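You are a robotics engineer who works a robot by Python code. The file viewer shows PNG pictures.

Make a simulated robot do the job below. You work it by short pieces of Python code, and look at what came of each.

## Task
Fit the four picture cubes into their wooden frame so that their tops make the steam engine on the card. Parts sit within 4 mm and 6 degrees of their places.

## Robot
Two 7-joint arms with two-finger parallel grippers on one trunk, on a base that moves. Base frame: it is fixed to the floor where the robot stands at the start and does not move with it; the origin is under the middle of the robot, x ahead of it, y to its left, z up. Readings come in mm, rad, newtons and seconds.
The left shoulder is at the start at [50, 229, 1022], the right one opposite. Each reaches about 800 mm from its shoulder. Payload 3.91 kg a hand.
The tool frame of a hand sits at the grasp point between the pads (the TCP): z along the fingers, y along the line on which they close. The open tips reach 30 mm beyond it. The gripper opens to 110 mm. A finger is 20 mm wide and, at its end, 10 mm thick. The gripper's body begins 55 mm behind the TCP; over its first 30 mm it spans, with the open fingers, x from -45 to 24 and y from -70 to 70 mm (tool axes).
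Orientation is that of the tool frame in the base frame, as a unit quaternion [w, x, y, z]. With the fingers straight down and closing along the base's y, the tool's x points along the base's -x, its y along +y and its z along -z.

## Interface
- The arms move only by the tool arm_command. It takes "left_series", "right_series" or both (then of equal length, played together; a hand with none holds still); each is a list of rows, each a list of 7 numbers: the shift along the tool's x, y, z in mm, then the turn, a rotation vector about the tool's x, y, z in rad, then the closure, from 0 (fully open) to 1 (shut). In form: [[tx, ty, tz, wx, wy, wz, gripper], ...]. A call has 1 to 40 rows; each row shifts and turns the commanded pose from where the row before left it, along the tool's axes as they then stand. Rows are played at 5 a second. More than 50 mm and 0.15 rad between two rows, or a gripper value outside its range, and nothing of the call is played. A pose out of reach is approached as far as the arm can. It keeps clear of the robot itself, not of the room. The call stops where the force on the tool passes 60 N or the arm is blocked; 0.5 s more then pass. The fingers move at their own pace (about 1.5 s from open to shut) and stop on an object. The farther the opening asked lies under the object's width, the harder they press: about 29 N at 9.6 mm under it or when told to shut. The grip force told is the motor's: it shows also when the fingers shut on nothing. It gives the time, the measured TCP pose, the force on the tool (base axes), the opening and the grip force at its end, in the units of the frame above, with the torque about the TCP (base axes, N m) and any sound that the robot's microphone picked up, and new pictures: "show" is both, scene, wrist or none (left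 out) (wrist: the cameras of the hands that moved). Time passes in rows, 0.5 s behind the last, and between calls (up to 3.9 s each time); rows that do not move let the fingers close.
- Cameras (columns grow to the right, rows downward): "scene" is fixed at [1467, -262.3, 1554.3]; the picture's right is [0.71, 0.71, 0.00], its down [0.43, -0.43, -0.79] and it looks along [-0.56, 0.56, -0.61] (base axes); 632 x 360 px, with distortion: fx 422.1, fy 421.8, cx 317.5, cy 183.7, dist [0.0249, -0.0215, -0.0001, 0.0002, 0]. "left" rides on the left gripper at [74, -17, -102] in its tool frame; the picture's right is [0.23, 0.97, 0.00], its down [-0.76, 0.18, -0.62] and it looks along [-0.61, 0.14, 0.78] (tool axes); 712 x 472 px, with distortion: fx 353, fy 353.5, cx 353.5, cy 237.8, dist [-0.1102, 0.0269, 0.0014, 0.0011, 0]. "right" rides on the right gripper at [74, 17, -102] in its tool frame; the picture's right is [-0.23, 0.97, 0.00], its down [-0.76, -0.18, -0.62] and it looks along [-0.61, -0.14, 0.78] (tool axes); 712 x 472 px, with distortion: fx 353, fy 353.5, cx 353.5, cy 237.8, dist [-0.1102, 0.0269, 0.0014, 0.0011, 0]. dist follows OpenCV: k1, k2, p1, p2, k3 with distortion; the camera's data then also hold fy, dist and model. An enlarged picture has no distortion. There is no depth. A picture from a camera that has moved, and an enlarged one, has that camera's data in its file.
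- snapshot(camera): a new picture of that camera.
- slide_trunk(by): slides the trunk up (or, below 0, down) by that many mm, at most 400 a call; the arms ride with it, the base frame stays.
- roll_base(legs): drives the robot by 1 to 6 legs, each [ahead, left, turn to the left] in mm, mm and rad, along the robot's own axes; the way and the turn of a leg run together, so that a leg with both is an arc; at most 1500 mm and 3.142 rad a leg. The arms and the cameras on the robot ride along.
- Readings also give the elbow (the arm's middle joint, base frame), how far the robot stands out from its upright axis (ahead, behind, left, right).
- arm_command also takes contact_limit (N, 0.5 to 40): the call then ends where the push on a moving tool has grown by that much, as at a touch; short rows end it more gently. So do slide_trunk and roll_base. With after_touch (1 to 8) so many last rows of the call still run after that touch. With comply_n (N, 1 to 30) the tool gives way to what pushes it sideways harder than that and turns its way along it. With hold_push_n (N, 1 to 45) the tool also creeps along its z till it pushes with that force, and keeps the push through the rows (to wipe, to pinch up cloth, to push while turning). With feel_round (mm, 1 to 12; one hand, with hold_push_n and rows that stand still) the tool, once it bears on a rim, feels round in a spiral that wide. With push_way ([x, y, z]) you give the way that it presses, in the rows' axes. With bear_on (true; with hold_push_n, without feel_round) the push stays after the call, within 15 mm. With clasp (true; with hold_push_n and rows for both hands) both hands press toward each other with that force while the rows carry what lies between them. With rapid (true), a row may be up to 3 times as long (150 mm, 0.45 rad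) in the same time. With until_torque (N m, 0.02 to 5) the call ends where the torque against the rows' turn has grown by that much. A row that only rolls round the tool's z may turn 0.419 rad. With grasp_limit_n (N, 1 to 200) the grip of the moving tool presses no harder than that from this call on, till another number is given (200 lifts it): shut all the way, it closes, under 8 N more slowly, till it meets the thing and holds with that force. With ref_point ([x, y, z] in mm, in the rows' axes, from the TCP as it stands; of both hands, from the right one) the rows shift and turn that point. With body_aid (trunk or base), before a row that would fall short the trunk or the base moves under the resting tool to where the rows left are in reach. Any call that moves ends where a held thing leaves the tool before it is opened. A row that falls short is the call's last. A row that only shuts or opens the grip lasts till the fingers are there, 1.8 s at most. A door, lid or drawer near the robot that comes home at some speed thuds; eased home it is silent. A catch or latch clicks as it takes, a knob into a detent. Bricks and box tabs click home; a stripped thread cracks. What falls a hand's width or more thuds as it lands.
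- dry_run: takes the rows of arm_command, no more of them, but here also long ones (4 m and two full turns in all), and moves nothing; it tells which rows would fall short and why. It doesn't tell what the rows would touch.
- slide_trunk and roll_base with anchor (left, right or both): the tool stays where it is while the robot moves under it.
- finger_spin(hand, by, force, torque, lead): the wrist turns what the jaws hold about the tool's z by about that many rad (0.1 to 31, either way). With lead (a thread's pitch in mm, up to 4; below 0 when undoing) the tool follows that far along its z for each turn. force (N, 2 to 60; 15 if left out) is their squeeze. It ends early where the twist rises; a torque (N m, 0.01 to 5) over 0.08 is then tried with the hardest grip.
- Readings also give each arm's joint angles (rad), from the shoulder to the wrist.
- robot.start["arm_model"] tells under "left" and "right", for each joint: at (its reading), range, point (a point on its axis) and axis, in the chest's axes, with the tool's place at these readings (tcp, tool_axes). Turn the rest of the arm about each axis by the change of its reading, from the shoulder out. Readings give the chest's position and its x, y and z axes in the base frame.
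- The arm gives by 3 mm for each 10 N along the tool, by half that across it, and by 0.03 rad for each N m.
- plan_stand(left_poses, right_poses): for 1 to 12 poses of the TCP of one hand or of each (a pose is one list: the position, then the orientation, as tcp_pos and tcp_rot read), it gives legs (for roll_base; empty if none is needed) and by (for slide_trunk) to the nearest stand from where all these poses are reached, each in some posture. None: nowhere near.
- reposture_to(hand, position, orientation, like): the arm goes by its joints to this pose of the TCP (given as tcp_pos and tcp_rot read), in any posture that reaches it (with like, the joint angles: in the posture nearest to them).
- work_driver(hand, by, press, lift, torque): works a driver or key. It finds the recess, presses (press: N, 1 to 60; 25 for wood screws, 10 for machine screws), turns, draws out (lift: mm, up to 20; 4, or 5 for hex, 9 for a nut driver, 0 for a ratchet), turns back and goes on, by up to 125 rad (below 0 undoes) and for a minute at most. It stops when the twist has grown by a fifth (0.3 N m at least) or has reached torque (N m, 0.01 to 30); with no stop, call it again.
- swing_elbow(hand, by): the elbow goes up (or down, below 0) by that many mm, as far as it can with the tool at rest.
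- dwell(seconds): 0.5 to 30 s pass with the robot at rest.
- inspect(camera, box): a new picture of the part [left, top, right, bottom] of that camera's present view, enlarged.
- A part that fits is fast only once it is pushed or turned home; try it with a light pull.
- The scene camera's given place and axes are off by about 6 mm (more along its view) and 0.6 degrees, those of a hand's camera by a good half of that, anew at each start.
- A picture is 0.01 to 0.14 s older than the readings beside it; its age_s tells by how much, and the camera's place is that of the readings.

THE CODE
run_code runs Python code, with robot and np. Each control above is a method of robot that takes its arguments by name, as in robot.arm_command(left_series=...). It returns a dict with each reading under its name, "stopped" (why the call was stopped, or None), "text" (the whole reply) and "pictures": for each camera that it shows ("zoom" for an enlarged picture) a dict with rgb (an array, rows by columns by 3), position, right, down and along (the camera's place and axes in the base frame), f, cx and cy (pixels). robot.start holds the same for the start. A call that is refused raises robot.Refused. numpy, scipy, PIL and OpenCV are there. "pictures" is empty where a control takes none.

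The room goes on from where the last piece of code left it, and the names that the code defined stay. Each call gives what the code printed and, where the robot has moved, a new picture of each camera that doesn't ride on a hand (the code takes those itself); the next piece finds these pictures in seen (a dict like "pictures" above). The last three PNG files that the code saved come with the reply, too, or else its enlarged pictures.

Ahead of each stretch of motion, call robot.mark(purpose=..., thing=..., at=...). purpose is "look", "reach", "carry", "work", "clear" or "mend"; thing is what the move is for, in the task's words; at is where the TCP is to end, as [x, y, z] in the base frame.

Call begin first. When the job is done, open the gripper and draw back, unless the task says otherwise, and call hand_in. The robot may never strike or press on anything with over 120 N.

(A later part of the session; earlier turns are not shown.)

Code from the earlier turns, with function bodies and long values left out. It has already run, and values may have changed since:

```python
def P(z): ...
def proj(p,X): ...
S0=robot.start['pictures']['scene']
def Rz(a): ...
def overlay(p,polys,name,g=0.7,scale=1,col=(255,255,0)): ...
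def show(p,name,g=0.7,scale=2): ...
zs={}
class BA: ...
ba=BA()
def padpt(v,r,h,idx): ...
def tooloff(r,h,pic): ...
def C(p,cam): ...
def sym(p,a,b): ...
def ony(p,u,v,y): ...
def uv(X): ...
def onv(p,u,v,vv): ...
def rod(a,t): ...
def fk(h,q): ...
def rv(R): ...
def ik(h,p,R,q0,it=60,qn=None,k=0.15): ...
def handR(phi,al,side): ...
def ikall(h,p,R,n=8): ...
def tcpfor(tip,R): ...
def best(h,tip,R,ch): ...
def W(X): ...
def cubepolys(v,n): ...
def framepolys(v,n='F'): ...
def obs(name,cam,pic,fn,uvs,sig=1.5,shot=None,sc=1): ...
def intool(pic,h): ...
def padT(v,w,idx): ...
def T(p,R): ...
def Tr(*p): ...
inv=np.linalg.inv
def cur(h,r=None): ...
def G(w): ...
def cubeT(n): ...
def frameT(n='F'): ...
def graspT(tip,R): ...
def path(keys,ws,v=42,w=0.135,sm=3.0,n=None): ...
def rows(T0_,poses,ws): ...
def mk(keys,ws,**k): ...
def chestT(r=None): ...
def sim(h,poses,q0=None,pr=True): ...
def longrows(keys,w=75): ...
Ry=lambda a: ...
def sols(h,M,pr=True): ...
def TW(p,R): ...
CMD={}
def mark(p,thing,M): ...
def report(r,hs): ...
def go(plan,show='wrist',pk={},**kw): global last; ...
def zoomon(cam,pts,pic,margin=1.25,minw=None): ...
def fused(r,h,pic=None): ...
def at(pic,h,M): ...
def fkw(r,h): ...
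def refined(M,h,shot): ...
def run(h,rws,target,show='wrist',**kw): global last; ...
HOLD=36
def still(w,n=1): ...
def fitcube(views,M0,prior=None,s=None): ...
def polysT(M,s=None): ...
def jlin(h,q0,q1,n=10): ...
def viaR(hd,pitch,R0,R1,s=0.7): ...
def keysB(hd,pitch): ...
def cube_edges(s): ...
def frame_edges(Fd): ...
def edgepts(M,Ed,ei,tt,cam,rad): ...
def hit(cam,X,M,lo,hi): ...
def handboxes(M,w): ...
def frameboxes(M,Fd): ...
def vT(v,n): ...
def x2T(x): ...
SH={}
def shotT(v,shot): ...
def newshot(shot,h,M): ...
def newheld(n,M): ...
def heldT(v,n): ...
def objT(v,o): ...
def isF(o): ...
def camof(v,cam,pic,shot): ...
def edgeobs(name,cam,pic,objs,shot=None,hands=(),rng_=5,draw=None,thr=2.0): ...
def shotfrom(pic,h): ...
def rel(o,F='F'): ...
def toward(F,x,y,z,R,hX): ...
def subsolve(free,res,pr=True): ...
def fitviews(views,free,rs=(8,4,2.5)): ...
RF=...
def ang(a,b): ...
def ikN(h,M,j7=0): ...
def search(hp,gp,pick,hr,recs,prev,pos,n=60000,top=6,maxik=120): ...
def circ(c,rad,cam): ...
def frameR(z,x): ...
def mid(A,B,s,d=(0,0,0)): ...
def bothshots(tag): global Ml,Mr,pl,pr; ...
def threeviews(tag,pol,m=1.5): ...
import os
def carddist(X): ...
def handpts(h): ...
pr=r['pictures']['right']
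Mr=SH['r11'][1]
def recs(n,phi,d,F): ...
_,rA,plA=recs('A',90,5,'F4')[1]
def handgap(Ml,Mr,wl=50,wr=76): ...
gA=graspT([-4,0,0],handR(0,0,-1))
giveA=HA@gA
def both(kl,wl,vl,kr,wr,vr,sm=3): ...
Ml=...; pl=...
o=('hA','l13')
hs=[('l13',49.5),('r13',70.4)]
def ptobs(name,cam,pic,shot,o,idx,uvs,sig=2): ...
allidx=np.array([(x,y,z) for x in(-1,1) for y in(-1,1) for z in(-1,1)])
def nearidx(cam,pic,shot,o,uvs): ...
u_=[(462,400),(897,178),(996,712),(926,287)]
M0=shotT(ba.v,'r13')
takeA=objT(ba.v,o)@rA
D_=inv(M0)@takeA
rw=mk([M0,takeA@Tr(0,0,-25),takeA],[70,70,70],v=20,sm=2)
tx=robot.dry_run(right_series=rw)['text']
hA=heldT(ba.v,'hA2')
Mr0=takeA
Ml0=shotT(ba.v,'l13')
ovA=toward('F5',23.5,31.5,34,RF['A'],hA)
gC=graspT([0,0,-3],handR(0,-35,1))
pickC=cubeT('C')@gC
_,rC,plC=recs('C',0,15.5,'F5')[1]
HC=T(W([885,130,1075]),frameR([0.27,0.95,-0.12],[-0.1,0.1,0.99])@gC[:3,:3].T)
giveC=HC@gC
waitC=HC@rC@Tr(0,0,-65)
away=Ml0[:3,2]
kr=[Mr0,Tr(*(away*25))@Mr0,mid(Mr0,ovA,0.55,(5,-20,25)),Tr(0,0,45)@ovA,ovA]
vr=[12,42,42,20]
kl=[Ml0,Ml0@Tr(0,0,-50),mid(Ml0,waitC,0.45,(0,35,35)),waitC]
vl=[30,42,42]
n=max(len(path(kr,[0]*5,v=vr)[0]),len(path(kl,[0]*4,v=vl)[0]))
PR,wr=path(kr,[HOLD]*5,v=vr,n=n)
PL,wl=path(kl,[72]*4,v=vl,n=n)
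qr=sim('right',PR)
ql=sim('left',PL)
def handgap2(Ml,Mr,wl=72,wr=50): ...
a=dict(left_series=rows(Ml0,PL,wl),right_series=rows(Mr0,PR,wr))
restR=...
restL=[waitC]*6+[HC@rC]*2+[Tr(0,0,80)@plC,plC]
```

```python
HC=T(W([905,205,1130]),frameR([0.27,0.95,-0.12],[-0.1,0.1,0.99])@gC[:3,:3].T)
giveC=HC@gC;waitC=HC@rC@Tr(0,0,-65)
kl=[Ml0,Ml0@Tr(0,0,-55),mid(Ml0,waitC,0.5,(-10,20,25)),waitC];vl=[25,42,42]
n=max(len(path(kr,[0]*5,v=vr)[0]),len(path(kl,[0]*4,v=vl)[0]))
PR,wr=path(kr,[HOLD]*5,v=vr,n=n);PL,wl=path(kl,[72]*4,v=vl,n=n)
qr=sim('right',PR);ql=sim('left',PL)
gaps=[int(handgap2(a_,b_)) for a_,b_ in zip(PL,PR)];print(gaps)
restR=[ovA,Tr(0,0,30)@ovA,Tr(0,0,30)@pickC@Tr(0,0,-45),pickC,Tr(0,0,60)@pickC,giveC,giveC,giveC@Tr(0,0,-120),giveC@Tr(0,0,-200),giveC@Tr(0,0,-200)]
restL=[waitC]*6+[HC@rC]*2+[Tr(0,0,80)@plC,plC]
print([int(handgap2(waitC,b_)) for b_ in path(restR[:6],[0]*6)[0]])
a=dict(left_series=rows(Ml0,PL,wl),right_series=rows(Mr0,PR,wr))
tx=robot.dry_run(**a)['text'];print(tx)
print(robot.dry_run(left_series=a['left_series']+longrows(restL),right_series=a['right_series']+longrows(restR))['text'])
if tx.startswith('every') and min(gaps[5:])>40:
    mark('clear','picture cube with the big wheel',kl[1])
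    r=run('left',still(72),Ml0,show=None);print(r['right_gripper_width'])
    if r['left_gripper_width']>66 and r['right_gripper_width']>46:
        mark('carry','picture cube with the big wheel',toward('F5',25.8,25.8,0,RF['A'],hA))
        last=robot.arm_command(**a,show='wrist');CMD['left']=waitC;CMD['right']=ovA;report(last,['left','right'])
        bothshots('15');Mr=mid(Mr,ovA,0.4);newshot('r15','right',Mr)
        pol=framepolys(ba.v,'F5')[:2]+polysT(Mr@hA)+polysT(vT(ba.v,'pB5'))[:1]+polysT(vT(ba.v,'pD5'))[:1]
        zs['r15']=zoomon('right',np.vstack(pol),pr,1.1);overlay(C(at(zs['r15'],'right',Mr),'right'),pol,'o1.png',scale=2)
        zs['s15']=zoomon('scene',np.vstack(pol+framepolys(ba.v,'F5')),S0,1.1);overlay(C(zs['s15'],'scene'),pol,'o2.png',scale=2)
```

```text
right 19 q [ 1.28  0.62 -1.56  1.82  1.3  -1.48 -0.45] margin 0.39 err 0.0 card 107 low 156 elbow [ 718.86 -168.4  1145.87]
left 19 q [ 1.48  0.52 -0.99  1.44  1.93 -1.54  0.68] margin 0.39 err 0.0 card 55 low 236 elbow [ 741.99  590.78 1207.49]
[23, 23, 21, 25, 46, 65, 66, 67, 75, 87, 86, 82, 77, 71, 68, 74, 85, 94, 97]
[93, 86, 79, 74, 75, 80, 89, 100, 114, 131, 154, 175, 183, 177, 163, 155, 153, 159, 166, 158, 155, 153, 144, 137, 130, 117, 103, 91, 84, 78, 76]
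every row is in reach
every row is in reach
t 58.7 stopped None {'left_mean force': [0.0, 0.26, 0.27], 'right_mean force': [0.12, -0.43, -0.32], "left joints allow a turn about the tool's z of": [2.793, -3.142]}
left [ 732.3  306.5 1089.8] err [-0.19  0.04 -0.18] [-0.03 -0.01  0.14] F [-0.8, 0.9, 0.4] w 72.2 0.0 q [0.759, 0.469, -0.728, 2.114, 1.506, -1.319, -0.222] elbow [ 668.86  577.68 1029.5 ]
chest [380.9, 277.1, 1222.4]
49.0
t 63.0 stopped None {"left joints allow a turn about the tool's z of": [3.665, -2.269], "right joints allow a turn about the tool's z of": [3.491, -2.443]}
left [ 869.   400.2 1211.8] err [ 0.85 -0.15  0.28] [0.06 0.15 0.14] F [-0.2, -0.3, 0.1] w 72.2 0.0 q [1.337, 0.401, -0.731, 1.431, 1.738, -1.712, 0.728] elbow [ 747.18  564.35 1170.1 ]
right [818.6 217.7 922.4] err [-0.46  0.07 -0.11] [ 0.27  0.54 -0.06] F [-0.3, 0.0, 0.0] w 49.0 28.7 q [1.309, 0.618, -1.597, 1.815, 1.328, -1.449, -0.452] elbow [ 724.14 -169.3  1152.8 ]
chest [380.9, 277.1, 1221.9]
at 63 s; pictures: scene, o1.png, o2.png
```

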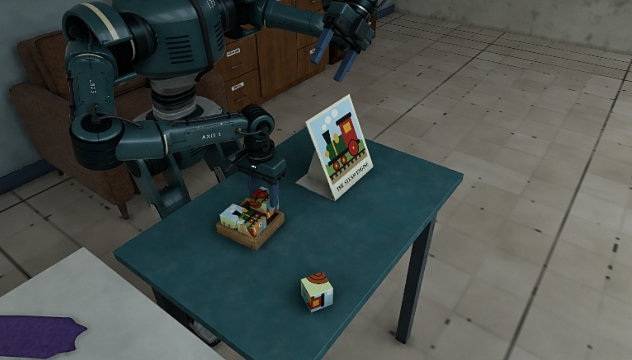

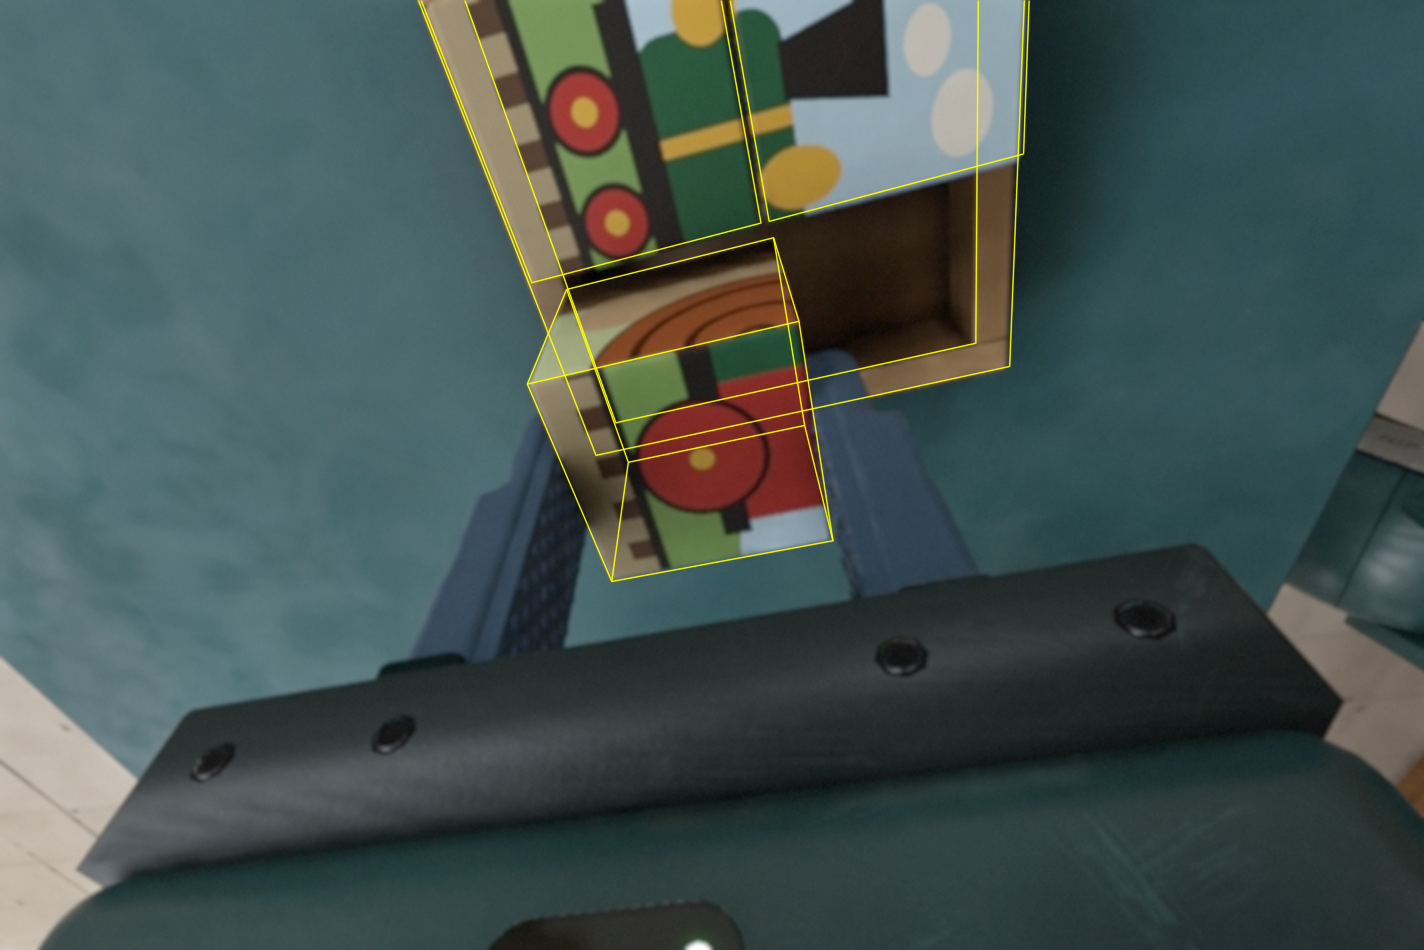

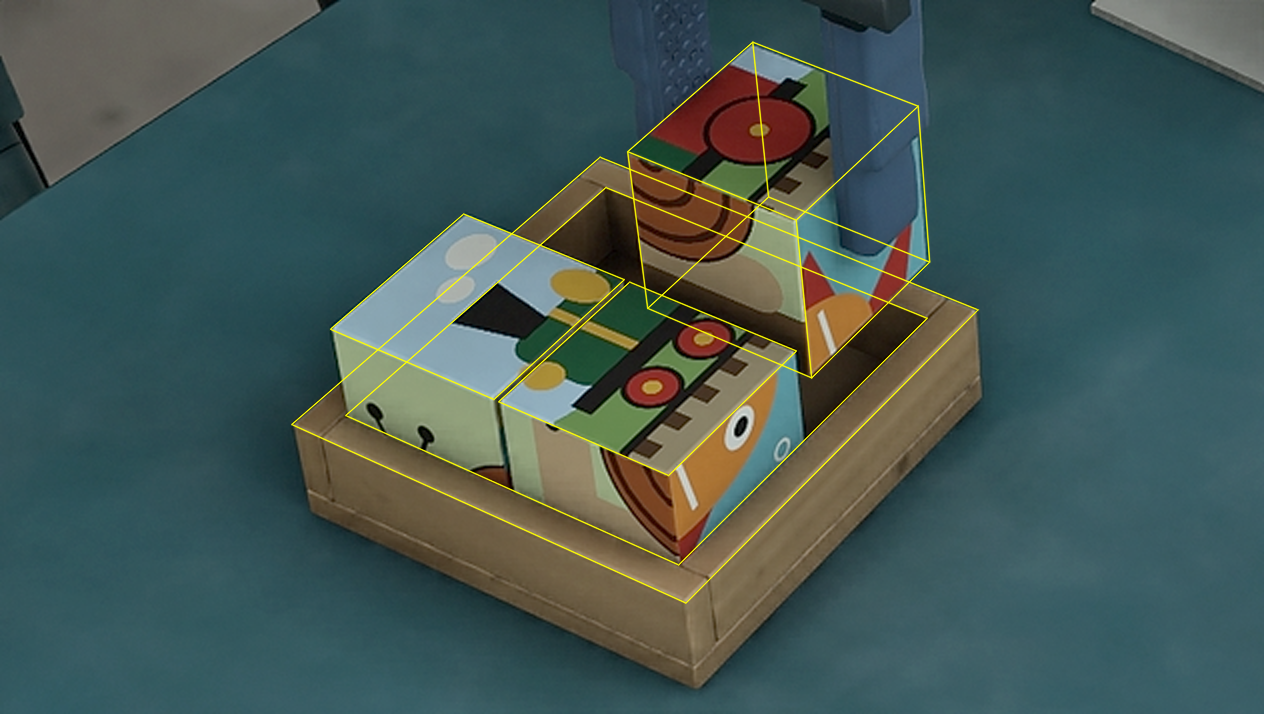

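```python
zs['r15']=P(robot.inspect(camera='right',box=[190,40,550,280]))
newheld('hA3',hA);o=('hA3','r15');hs=[('r15',49)];ob=[o,'pB5','pD5','F5']
fitviews(dict(er15=('right',zs['r15'],ob,'r15',hs),es15=('scene',zs['s15'],ob,None,hs)),['hA3','n_r15'],(6,4,3,2.5))
print(rel(o,'F5'))
subsolve(['hA3','n_r15','pB5','pD5','F5'],['er15','es15','es14']);print(rel(o,'F5'),rel('pB5','F5'),rel('pD5','F5'))
os.remove('o2.png')
```

```text
{'hA3': array([-0.31, -0.26,  0.13, -0.  , -0.  ,  0.  ]), 'n_r15': array([ 0.02, -0.4 , -0.82,  0.  ,  0.  , -0.  ])} {'er15': 0.55, 'es15': 0.38}
[122, 273]
(array([22.94, 31.53, 34.21]), array([ 0.39,  0.39, -0.1 ]))
{'hA3': array([-0.32, -0.27,  0.14, -0.  , -0.  ,  0.  ]), 'n_r15': array([ 0.04, -0.4 , -0.84,  0.  ,  0.  , -0.  ]), 'pB5': array([785.03, 149.67,  14.16]), 'pD5': array([834.95, 161.98,  14.08]), 'F5': array([803.88, 180.67,  13.72])} {'er15': 0.52, 'es15': 0.38, 'es14': 0.32}
(array([22.9 , 31.53, 34.23]), array([ 0.39,  0.38, -0.09])) (array([-25.67, -25.64,   0.  ]), array([0.  , 0.  , 0.44])) (array([ 25.75, -25.53,   0.  ]), array([0.  , 0.  , 0.36]))
at 63 s; pictures: o1.png
```

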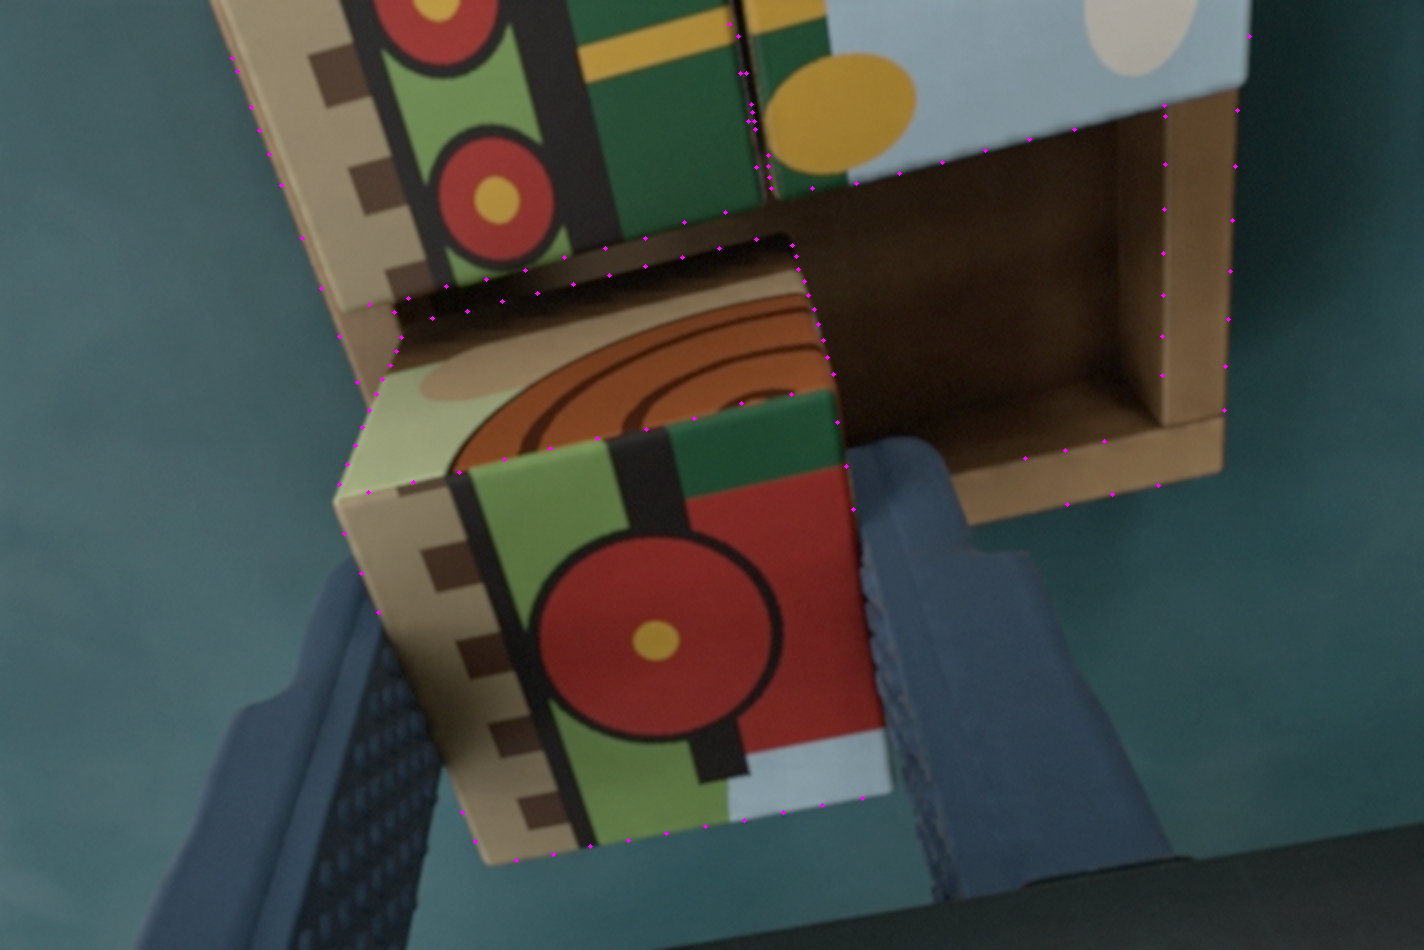

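```python
hA=heldT(ba.v,'hA3');M0=shotT(ba.v,'r15');RA=Rz(np.radians(0.15))@RF['A']
k=[M0]+[toward('F5',*p,RA,hA) for p in[(24.0,24.4,27),(24.0,24.4,15),(26.3,25.5,3),(26.3,25.5,-0.5)]]
r=run('right',mk(k,[HOLD]*5,v=[4,5,5,2],sm=1)+still(HOLD,2),k[-1],contact_limit=8)
pr=r['pictures']['right'];Mr=fused(r,'right');newshot('r16','right',mid(Mr,k[-1],0.5) if r['stopped'] is None else Mr);Mr=SH['r16'][1]
pol=framepolys(ba.v,'F5')+polysT(Mr@hA)+polysT(vT(ba.v,'pB5'))[:1]
zs['r16']=P(robot.inspect(camera='right',box=[190,40,550,280]));zs['s16']=zoomon('scene',np.vstack(pol),S0,1.1)
newheld('hA4',hA);o=('hA4','r16');hs=[('r16',49)]
for n in('F','pB','pD'): ba.add(n+'6',ba.v[n+'5'].copy())
ob=[o,'pB6','pD6','F6']
fitviews(dict(er16=('right',zs['r16'],ob,'r16',hs),es16=('scene',zs['s16'],ob,None,hs)),['hA4','n_r16','F6','pB6','pD6'],(5,4,3,2.5))
print(rel(o,'F6'),rel('pB6','F6'),rel('pD6','F6'))
```

```text
t 65.7 stopped None {'left_mean force': [0.2, 0.41, -0.23], 'right_mean force': [0.41, -0.15, 0.06], "right joints allow a turn about the tool's z of": [3.84, -2.443]}
right [822.7 213.  888.6] err [-0.38  0.74  0.27] [-0.02  0.17 -0.12] F [-0.2, -0.1, 0.5] w 49.0 28.9 q [1.253, 0.609, -1.627, 1.759, 1.267, -1.393, -0.48] elbow [ 720.53 -166.89 1137.2 ]
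chest [380.8, 277.0, 1221.9]
{'hA4': array([ 0.33,  0.21, -0.08, -0.  , -0.  ,  0.01]), 'n_r16': array([-0.75,  0.18,  0.41, -0.  ,  0.  , -0.  ]), 'F6': array([805.66, 181.09,  13.57]), 'pB6': array([786.44, 150.44,  13.76]), 'pD6': array([835.96, 162.19,  13.83])} {'er16': 0.51, 'es16': 0.47}
[105, 234]
(array([25.18, 25.89, -0.15]), array([0.57, 0.19, 0.14])) (array([-25.88, -25.28,   0.  ]), array([0.  , 0.  , 0.19])) (array([ 25.01, -25.47,   0.  ]), array([0.  , 0.  , 0.26]))
at 66 s; pictures: scene, o1.png, o2.png
```

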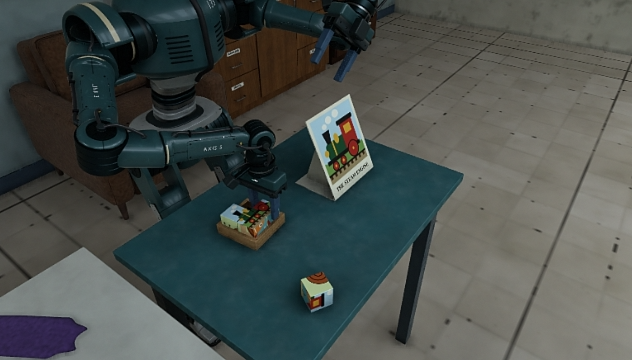

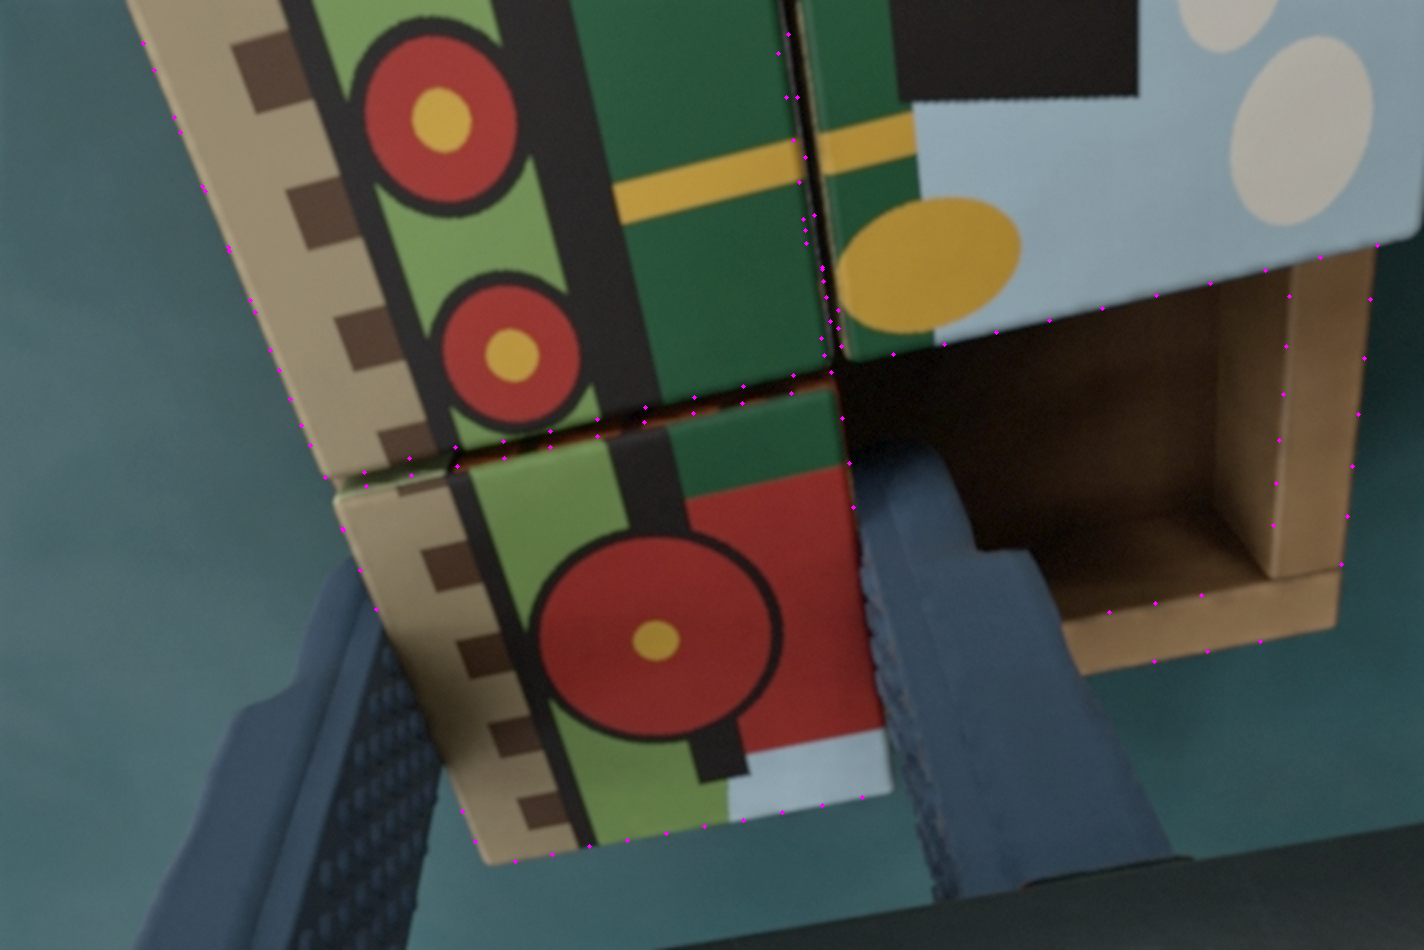

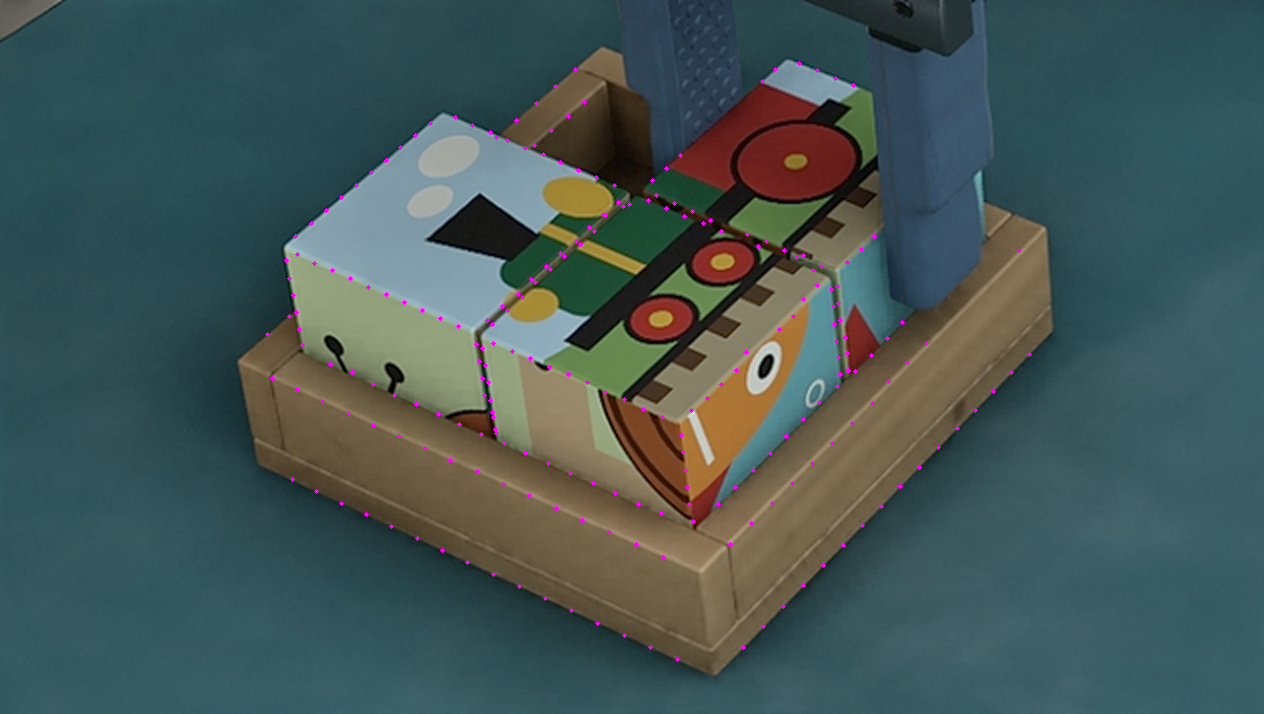

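```python
Mr0=shotT(ba.v,'r16');pickC=cubeT('C')@gC;preC=Tr(0,0,20)@pickC@Tr(0,0,-42)
up=Tr(0,0,50)@Mr0
kr=[Mr0,up,mid(up,preC,0.6,(0,0,30)),preC];vr=[25,42,35]
q=sim('right',path(kr,[72]*4,v=vr)[0]);print(min(handgap2(waitC,b_) for b_ in path(kr,[72]*4,v=vr)[0]))
rw=mk(kr,[68,70,76,76],v=vr);tx=robot.dry_run(right_series=rw)['text'];print(tx)
if tx.startswith('every'):
    mark('clear','picture cube with the big wheel',up)
    r=run('right',still(68),Mr0,show=None)
    mark('reach','picture cube with the cab',pickC)
    r=run('right',rw,preC)
    pr=r['pictures']['right'];Mr=mid(fused(r,'right'),preC,0.4);newshot('r17','right',Mr)
    zs['r17']=zoomon('right',np.vstack(cubepolys(ba.v,'C')),pr,1.5)
    overlay(C(at(zs['r17'],'right',Mr),'right'),cubepolys(ba.v,'C'),'o1.png',scale=2)
```

```text
right 14 q [ 1.29  0.5  -1.59  1.28  0.76 -1.24 -1.67] margin 0.47 err 0.0 card 125 low 119 elbow [ 736.6  -136.13 1144.73]
76.79907845638954
every row is in reach
t 66.5 stopped None {'left_mean force': [0.12, -0.01, -0.26], 'right_mean force': [-0.02, -0.26, -0.15], "right joints allow a turn about the tool's z of": [3.84, -2.443]}
right [822.6 212.9 888.6] err [-1.25 -0.04  0.28] [ 0.03  0.02 -0.31] F [0.6, 0.2, -0.7] w 68.0 0.2 q [1.253, 0.609, -1.627, 1.759, 1.267, -1.393, -0.48] elbow [ 720.53 -166.89 1137.2 ]
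chest [380.8, 277.1, 1221.9]
t 69.7 stopped None {"right joints allow a turn about the tool's z of": [5.76, -1.571]}
right [1039.   152.7  923.3] err [0.47 0.93 1.57] [-0.    0.01  0.13] F [0.0, -0.8, -0.6] w 73.9 0.2 q [1.435, 0.482, -1.824, 1.279, 0.888, -1.147, -1.583] elbow [ 747.15 -130.16 1178.2 ]
chest [380.8, 277.2, 1222.3]
at 70 s; pictures: scene, o1.png
```

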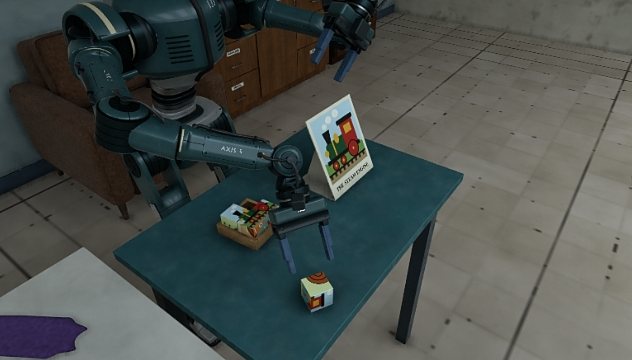

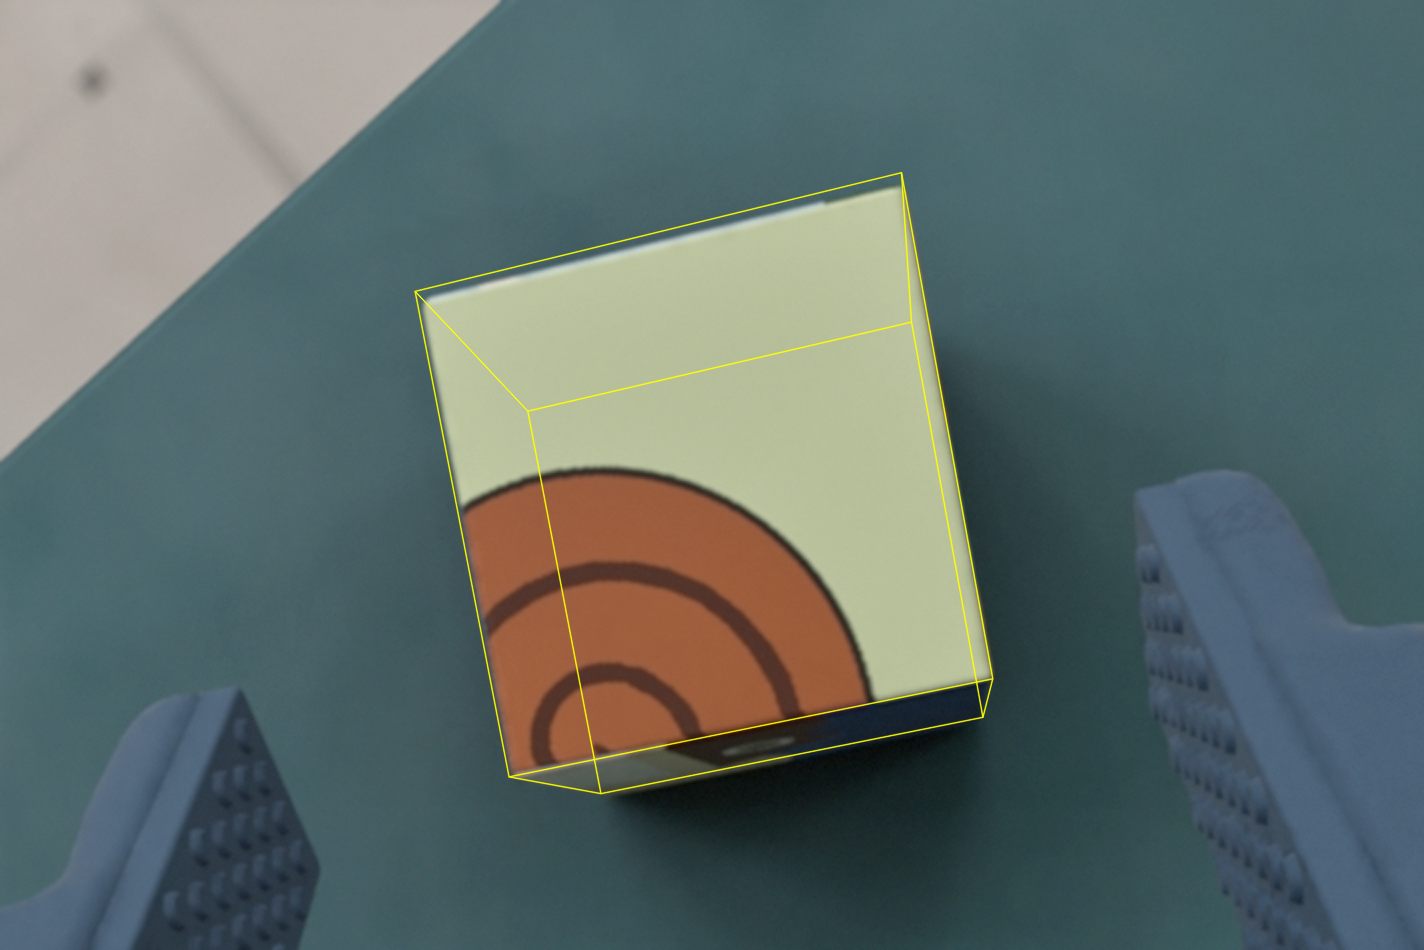

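```python
fitviews(dict(er17=('right',zs['r17'],['C'],'r17')),['n_r17'],(7,4,2.5));os.remove('o1.png')
M0=shotT(ba.v,'r17')
r=run('right',mk([M0,pickC@Tr(0,0,-22),pickC],[74]*3,v=22,sm=2)+still(74)+still(HOLD),pickC)
pr=r['pictures']['right'];Mr=fused(r,'right')
zs['r18']=zoomon('right',np.vstack(cubepolys(ba.v,'C')),pr,1.5)
overlay(C(at(zs['r18'],'right',Mr),'right'),polysT(Mr@inv(gC)),'o1.png',scale=1)
def trace(h,PS):
    q=None;o=[]
    for M in PS: q=sim(h,[M],q,pr=False);o.append(q)
    return np.array(o)
for via in(None,(45,45),(65,45),(70,35)):
    Rm=mid(pickC,giveC,0.65)[:3,:3] if via is None else viaR(*via,pickC[:3,:3],giveC[:3,:3],0.7)
    kr=[pickC,Tr(0,0,40)@pickC,T(mid(pickC,giveC,0.68,(0,-10,0))[:3,3],Rm),giveC]
    tr=trace('right',path(kr,[0]*4,v=[25,42,32])[0]);print(via,len(tr),tr[-1],'min|j6|',np.abs(tr[:,5]).min().round(2),'maxstep',np.abs(np.diff(tr,axis=0)).max(0))
    print(robot.dry_run(right_series=mk(kr,[HOLD]*4,v=[25,42,32])+[[0,0,-100,0,0,0,0.5]])['text'][:200])
```

```text
{'n_r17': array([-0.18, -0.27, -0.59,  0.  ,  0.  , -0.  ])} {'er17': 0.43}
[59]
t 71.8 stopped None {'left_mean force': [0.08, 0.06, 0.02], 'right_mean force': [0.15, -0.15, 0.03], "right joints allow a turn about the tool's z of": [5.76, -1.571]}
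right [1059.9  143.1  867.4] err [-1.21 -0.26  0.08] [ 0.06 -0.04 -0.11] F [0.4, 0.0, -0.2] w 49.4 29.0 q [1.34, 0.396, -1.857, 1.047, 0.887, -0.998, -1.623] elbow [ 750.13 -107.66 1146.3 ]
chest [380.6, 276.4, 1219.9]
None 20 [ 1.43  0.92 -1.61  1.9  -0.16  0.3  -1.69] min|j6| 0.02 maxstep [0.08 0.07 0.07 0.14 0.12 0.13 0.08]
every row is in reach
(45, 45) 21 [ 0.56  0.45 -0.38  1.9   1.59 -0.99 -3.  ] min|j6| 0.4 maxstep [0.3  0.16 0.38 0.12 0.15 0.17 0.14]
every row is in reach
(65, 45) 22 [ 0.56  0.45 -0.38  1.9   1.58 -0.99 -3.  ] min|j6| 0.82 maxstep [0.12 0.1  0.14 0.11 0.13 0.05 0.19]
right hand would fall short: row 14, 15, 16, 17, 18, 19, 20, 21, 22, 23 (row 14: joint 7 at its end (1 is at the shoulder); short by 18.0 mm and 0.122 rad; another posture of the arm reaches the last 
(70, 35) 21 [ 0.56  0.44 -0.37  1.9   1.58 -1.   -3.  ] min|j6| 0.64 maxstep [0.17 0.07 0.26 0.11 0.18 0.14 0.24]
right hand would fall short: row 13, 14, 15, 16, 17, 18, 19, 20, 21, 22 (row 13: joint 7 at its end (1 is at the shoulder); short by 14.0 mm and 0.105 rad; another posture of the arm reaches the last
at 72 s; pictures: scene, o1.png
```

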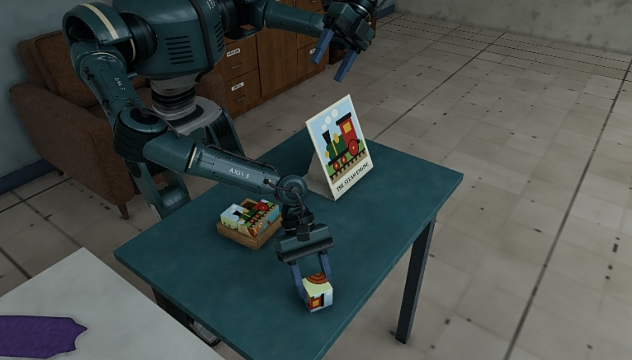

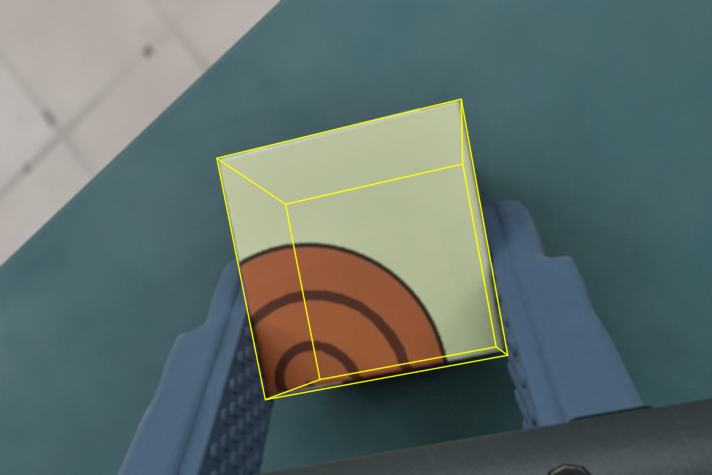

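```python
print(handgap(HC@rC,giveC))
kr=[pickC,Tr(0,0,40)@pickC,T(mid(pickC,giveC,0.68,(0,-10,0))[:3,3],mid(pickC,giveC,0.65)[:3,:3]),giveC]
mark('carry','picture cube with the cab',giveC)
r=run('right',mk(kr,[HOLD]*4,v=[25,42,32]),giveC)
bothshots('19');threeviews('19',polysT(Mr@inv(gC)));os.remove('o1.png')
```

```text
110.57196213968068
t 76.3 stopped None {"right joints allow a turn about the tool's z of": [5.76, -2.094]}
right [ 863.4  297.2 1129.7] err [-1.81 -1.26 -1.93] [ 0.06  0.04 -0.07] F [0.6, 0.0, -1.2] w 49.5 28.4 q [1.492, 0.927, -1.696, 1.911, 0.009, 0.295, -1.854] elbow [ 669.92 -243.24 1202.5 ]
chest [380.6, 276.4, 1220.2]
at 76 s; pictures: scene, o2.png, o3.png
```

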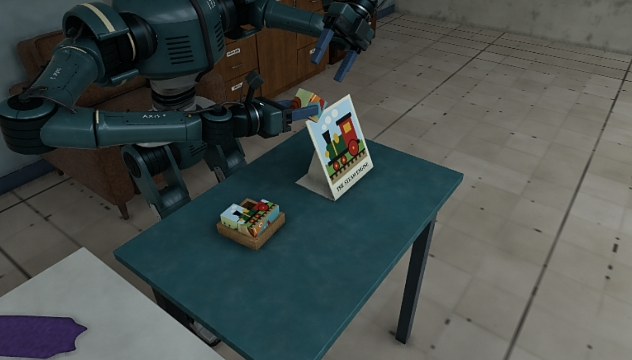

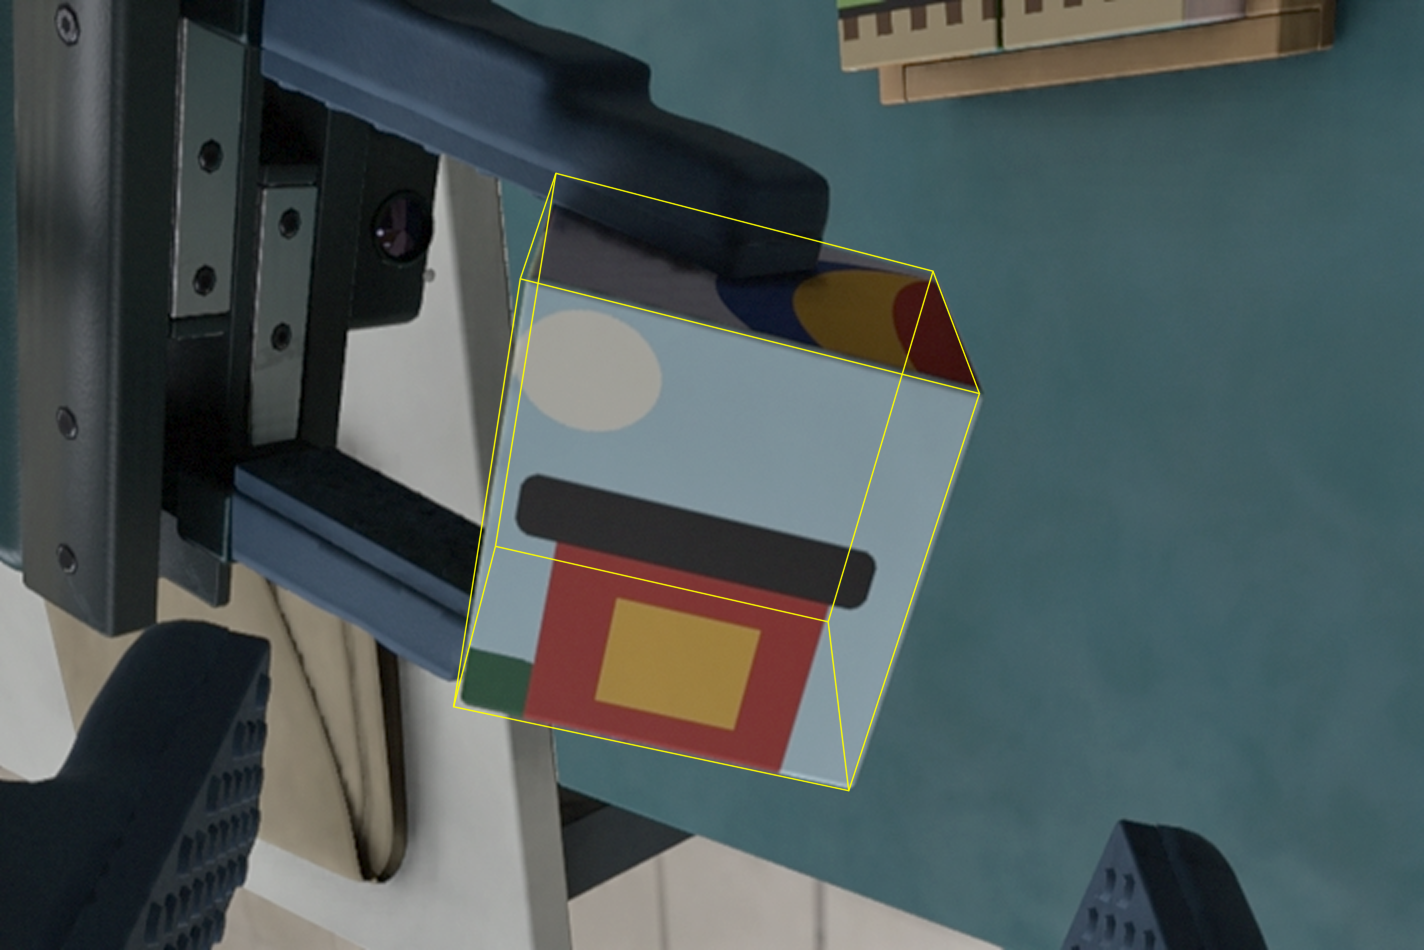

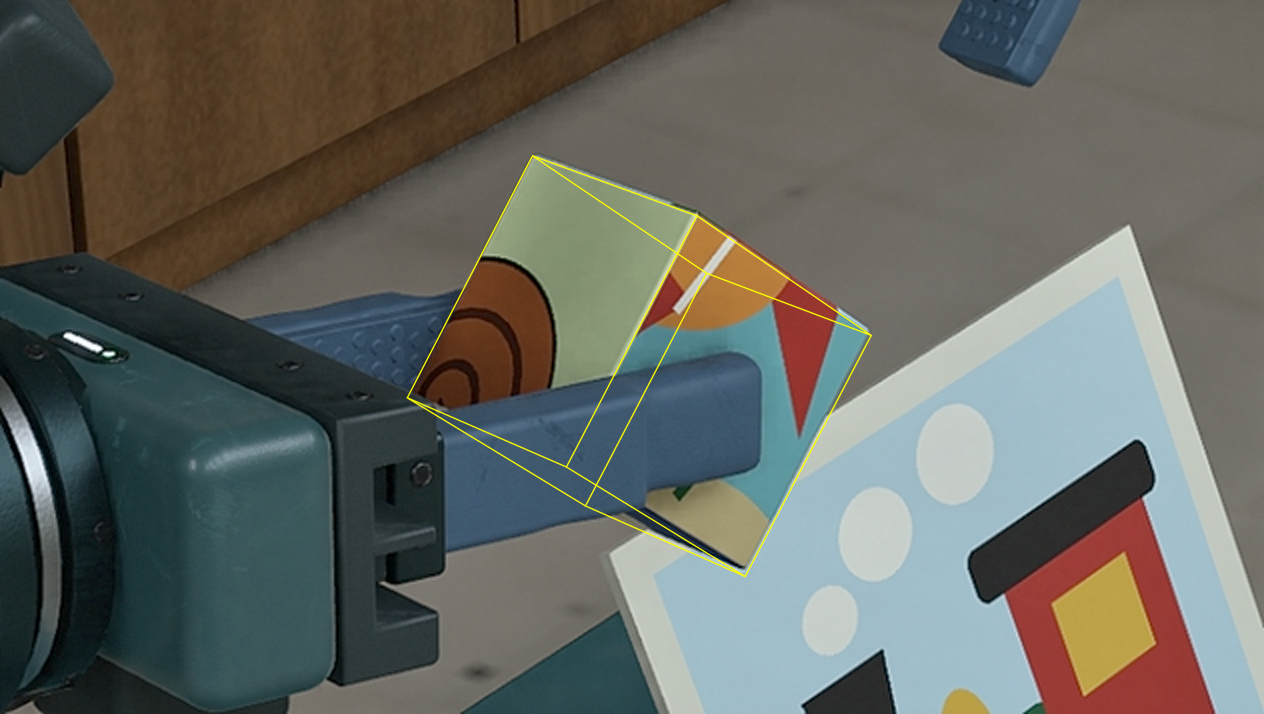

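```python
newheld('hC',inv(gC));o=('hC','r19');hs=[('r19',49.5),('l19',72.2)]
for n in('F','pB','pD'): ba.add(n+'7',ba.v[n+'6'].copy())
ba.add('pA7',[*(frameT('F6')@[25.5,25.7,0,1])[:2],13.7])
zs['s19f']=zoomon('scene',np.vstack(framepolys(ba.v,'F6')+polysT(vT(ba.v,'pB7'))+polysT(vT(ba.v,'pA7'))),S0,1.15)
fitviews(dict(er19=('right',zs['r19'],[o],'r19',hs),el19=('left',zs['l19'],[o],'l19',hs),es19=('scene',zs['s19'],[o],None,hs)),['hC','n_l19','n_r19'],(6,4,2.5))
fitviews(dict(es19f=('scene',zs['s19f'],['pB7','pD7','pA7','F7'])),['pB7','pD7','pA7','F7'],(4,2.5,2))
print([rel(n,'F7') for n in('pB7','pD7','pA7')])
for f_ in('o2.png','o3.png'): os.remove(f_)
rC=recs('C',0,15.0,'F7')[1][1]
M0=shotT(ba.v,'l19');takeC=objT(ba.v,o)@rC
D_=inv(M0)@takeC;print(D_[:3,3],np.degrees(rv(D_[:3,:3])))
rw=mk([M0,takeC@Tr(0,0,-25),takeC],[72]*3,v=20,sm=2)
tx=robot.dry_run(left_series=rw)['text'];print(tx)
if tx.startswith('every') and np.abs(D_[:2,3]).max()<6 and ang(M0,takeC)<0.04:
    mark('reach','picture cube with the cab',takeC)
    r=run('left',rw+still(72)+still(HOLD),takeC)
    print(r['right_wrist_force'],r['right_gripper_width'],r['left_ft_torque'])
    bothshots('20');zs['l20']=zoomon('left',np.vstack(polysT(Ml@inv(rC))),pl,1.5)
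    overlay(C(at(zs['l20'],'left',Ml),'left'),polysT(Ml@inv(rC)),'o2.png',scale=1)
    zs['r20']=zoomon('right',np.vstack(polysT(Ml@inv(rC))),pr,1.7);show(zs['r20'],'o3.png',scale=1)
```

```text
{'hC': array([ 0.33,  0.06, -1.67, -0.  , -0.  ,  0.  ]), 'n_l19': array([ 0.01, -0.17, -0.57,  0.  ,  0.  , -0.  ]), 'n_r19': array([-0.67, -0.19, -1.11,  0.  , -0.  ,  0.  ])} {'er19': 0.44, 'el19': 0.41, 'es19': 0.38}
[30, 59, 48]
{'pB7': array([786.52, 150.22,  13.79]), 'pD7': array([836.43, 162.05,  13.6 ]), 'pA7': array([824.71, 211.93,  13.82]), 'F7': array([805.23, 181.23,  13.58])} {'es19f': 0.38}
[278]
[(array([-25.47, -25.75,   0.  ]), array([0.  , 0.  , 0.21])), (array([ 25.82, -25.96,   0.  ]), array([0.  , 0.  , 0.03])), (array([26.14, 25.28,  0.  ]), array([0.  , 0.  , 0.25]))]
[ 1.34  1.15 66.51] [-0.11 -0.17  0.33]
every row is in reach
t 78.9 stopped None {'left_mean force': [0.33, 0.85, -0.24], 'right_mean force': [-0.07, -0.71, -0.07], "left joints allow a turn about the tool's z of": [3.665, -2.269]}
left [ 866.9  355.7 1161.2] err [ 0.16 -0.59 -0.22] [ 0.1  -0.29  0.22] F [1.4, 1.4, -0.7] w 49.1 29.4 q [1.244, 0.347, -0.791, 1.497, 1.642, -1.602, 0.745] elbow [ 749.92  543.78 1142.3 ]
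chest [380.6, 276.4, 1220.2]
[-1.7, -3.2, 1.7] 49.5 [0.13, -0.05, 0.06]
at 79 s; pictures: scene, o1.png, o2.png, o3.png
```

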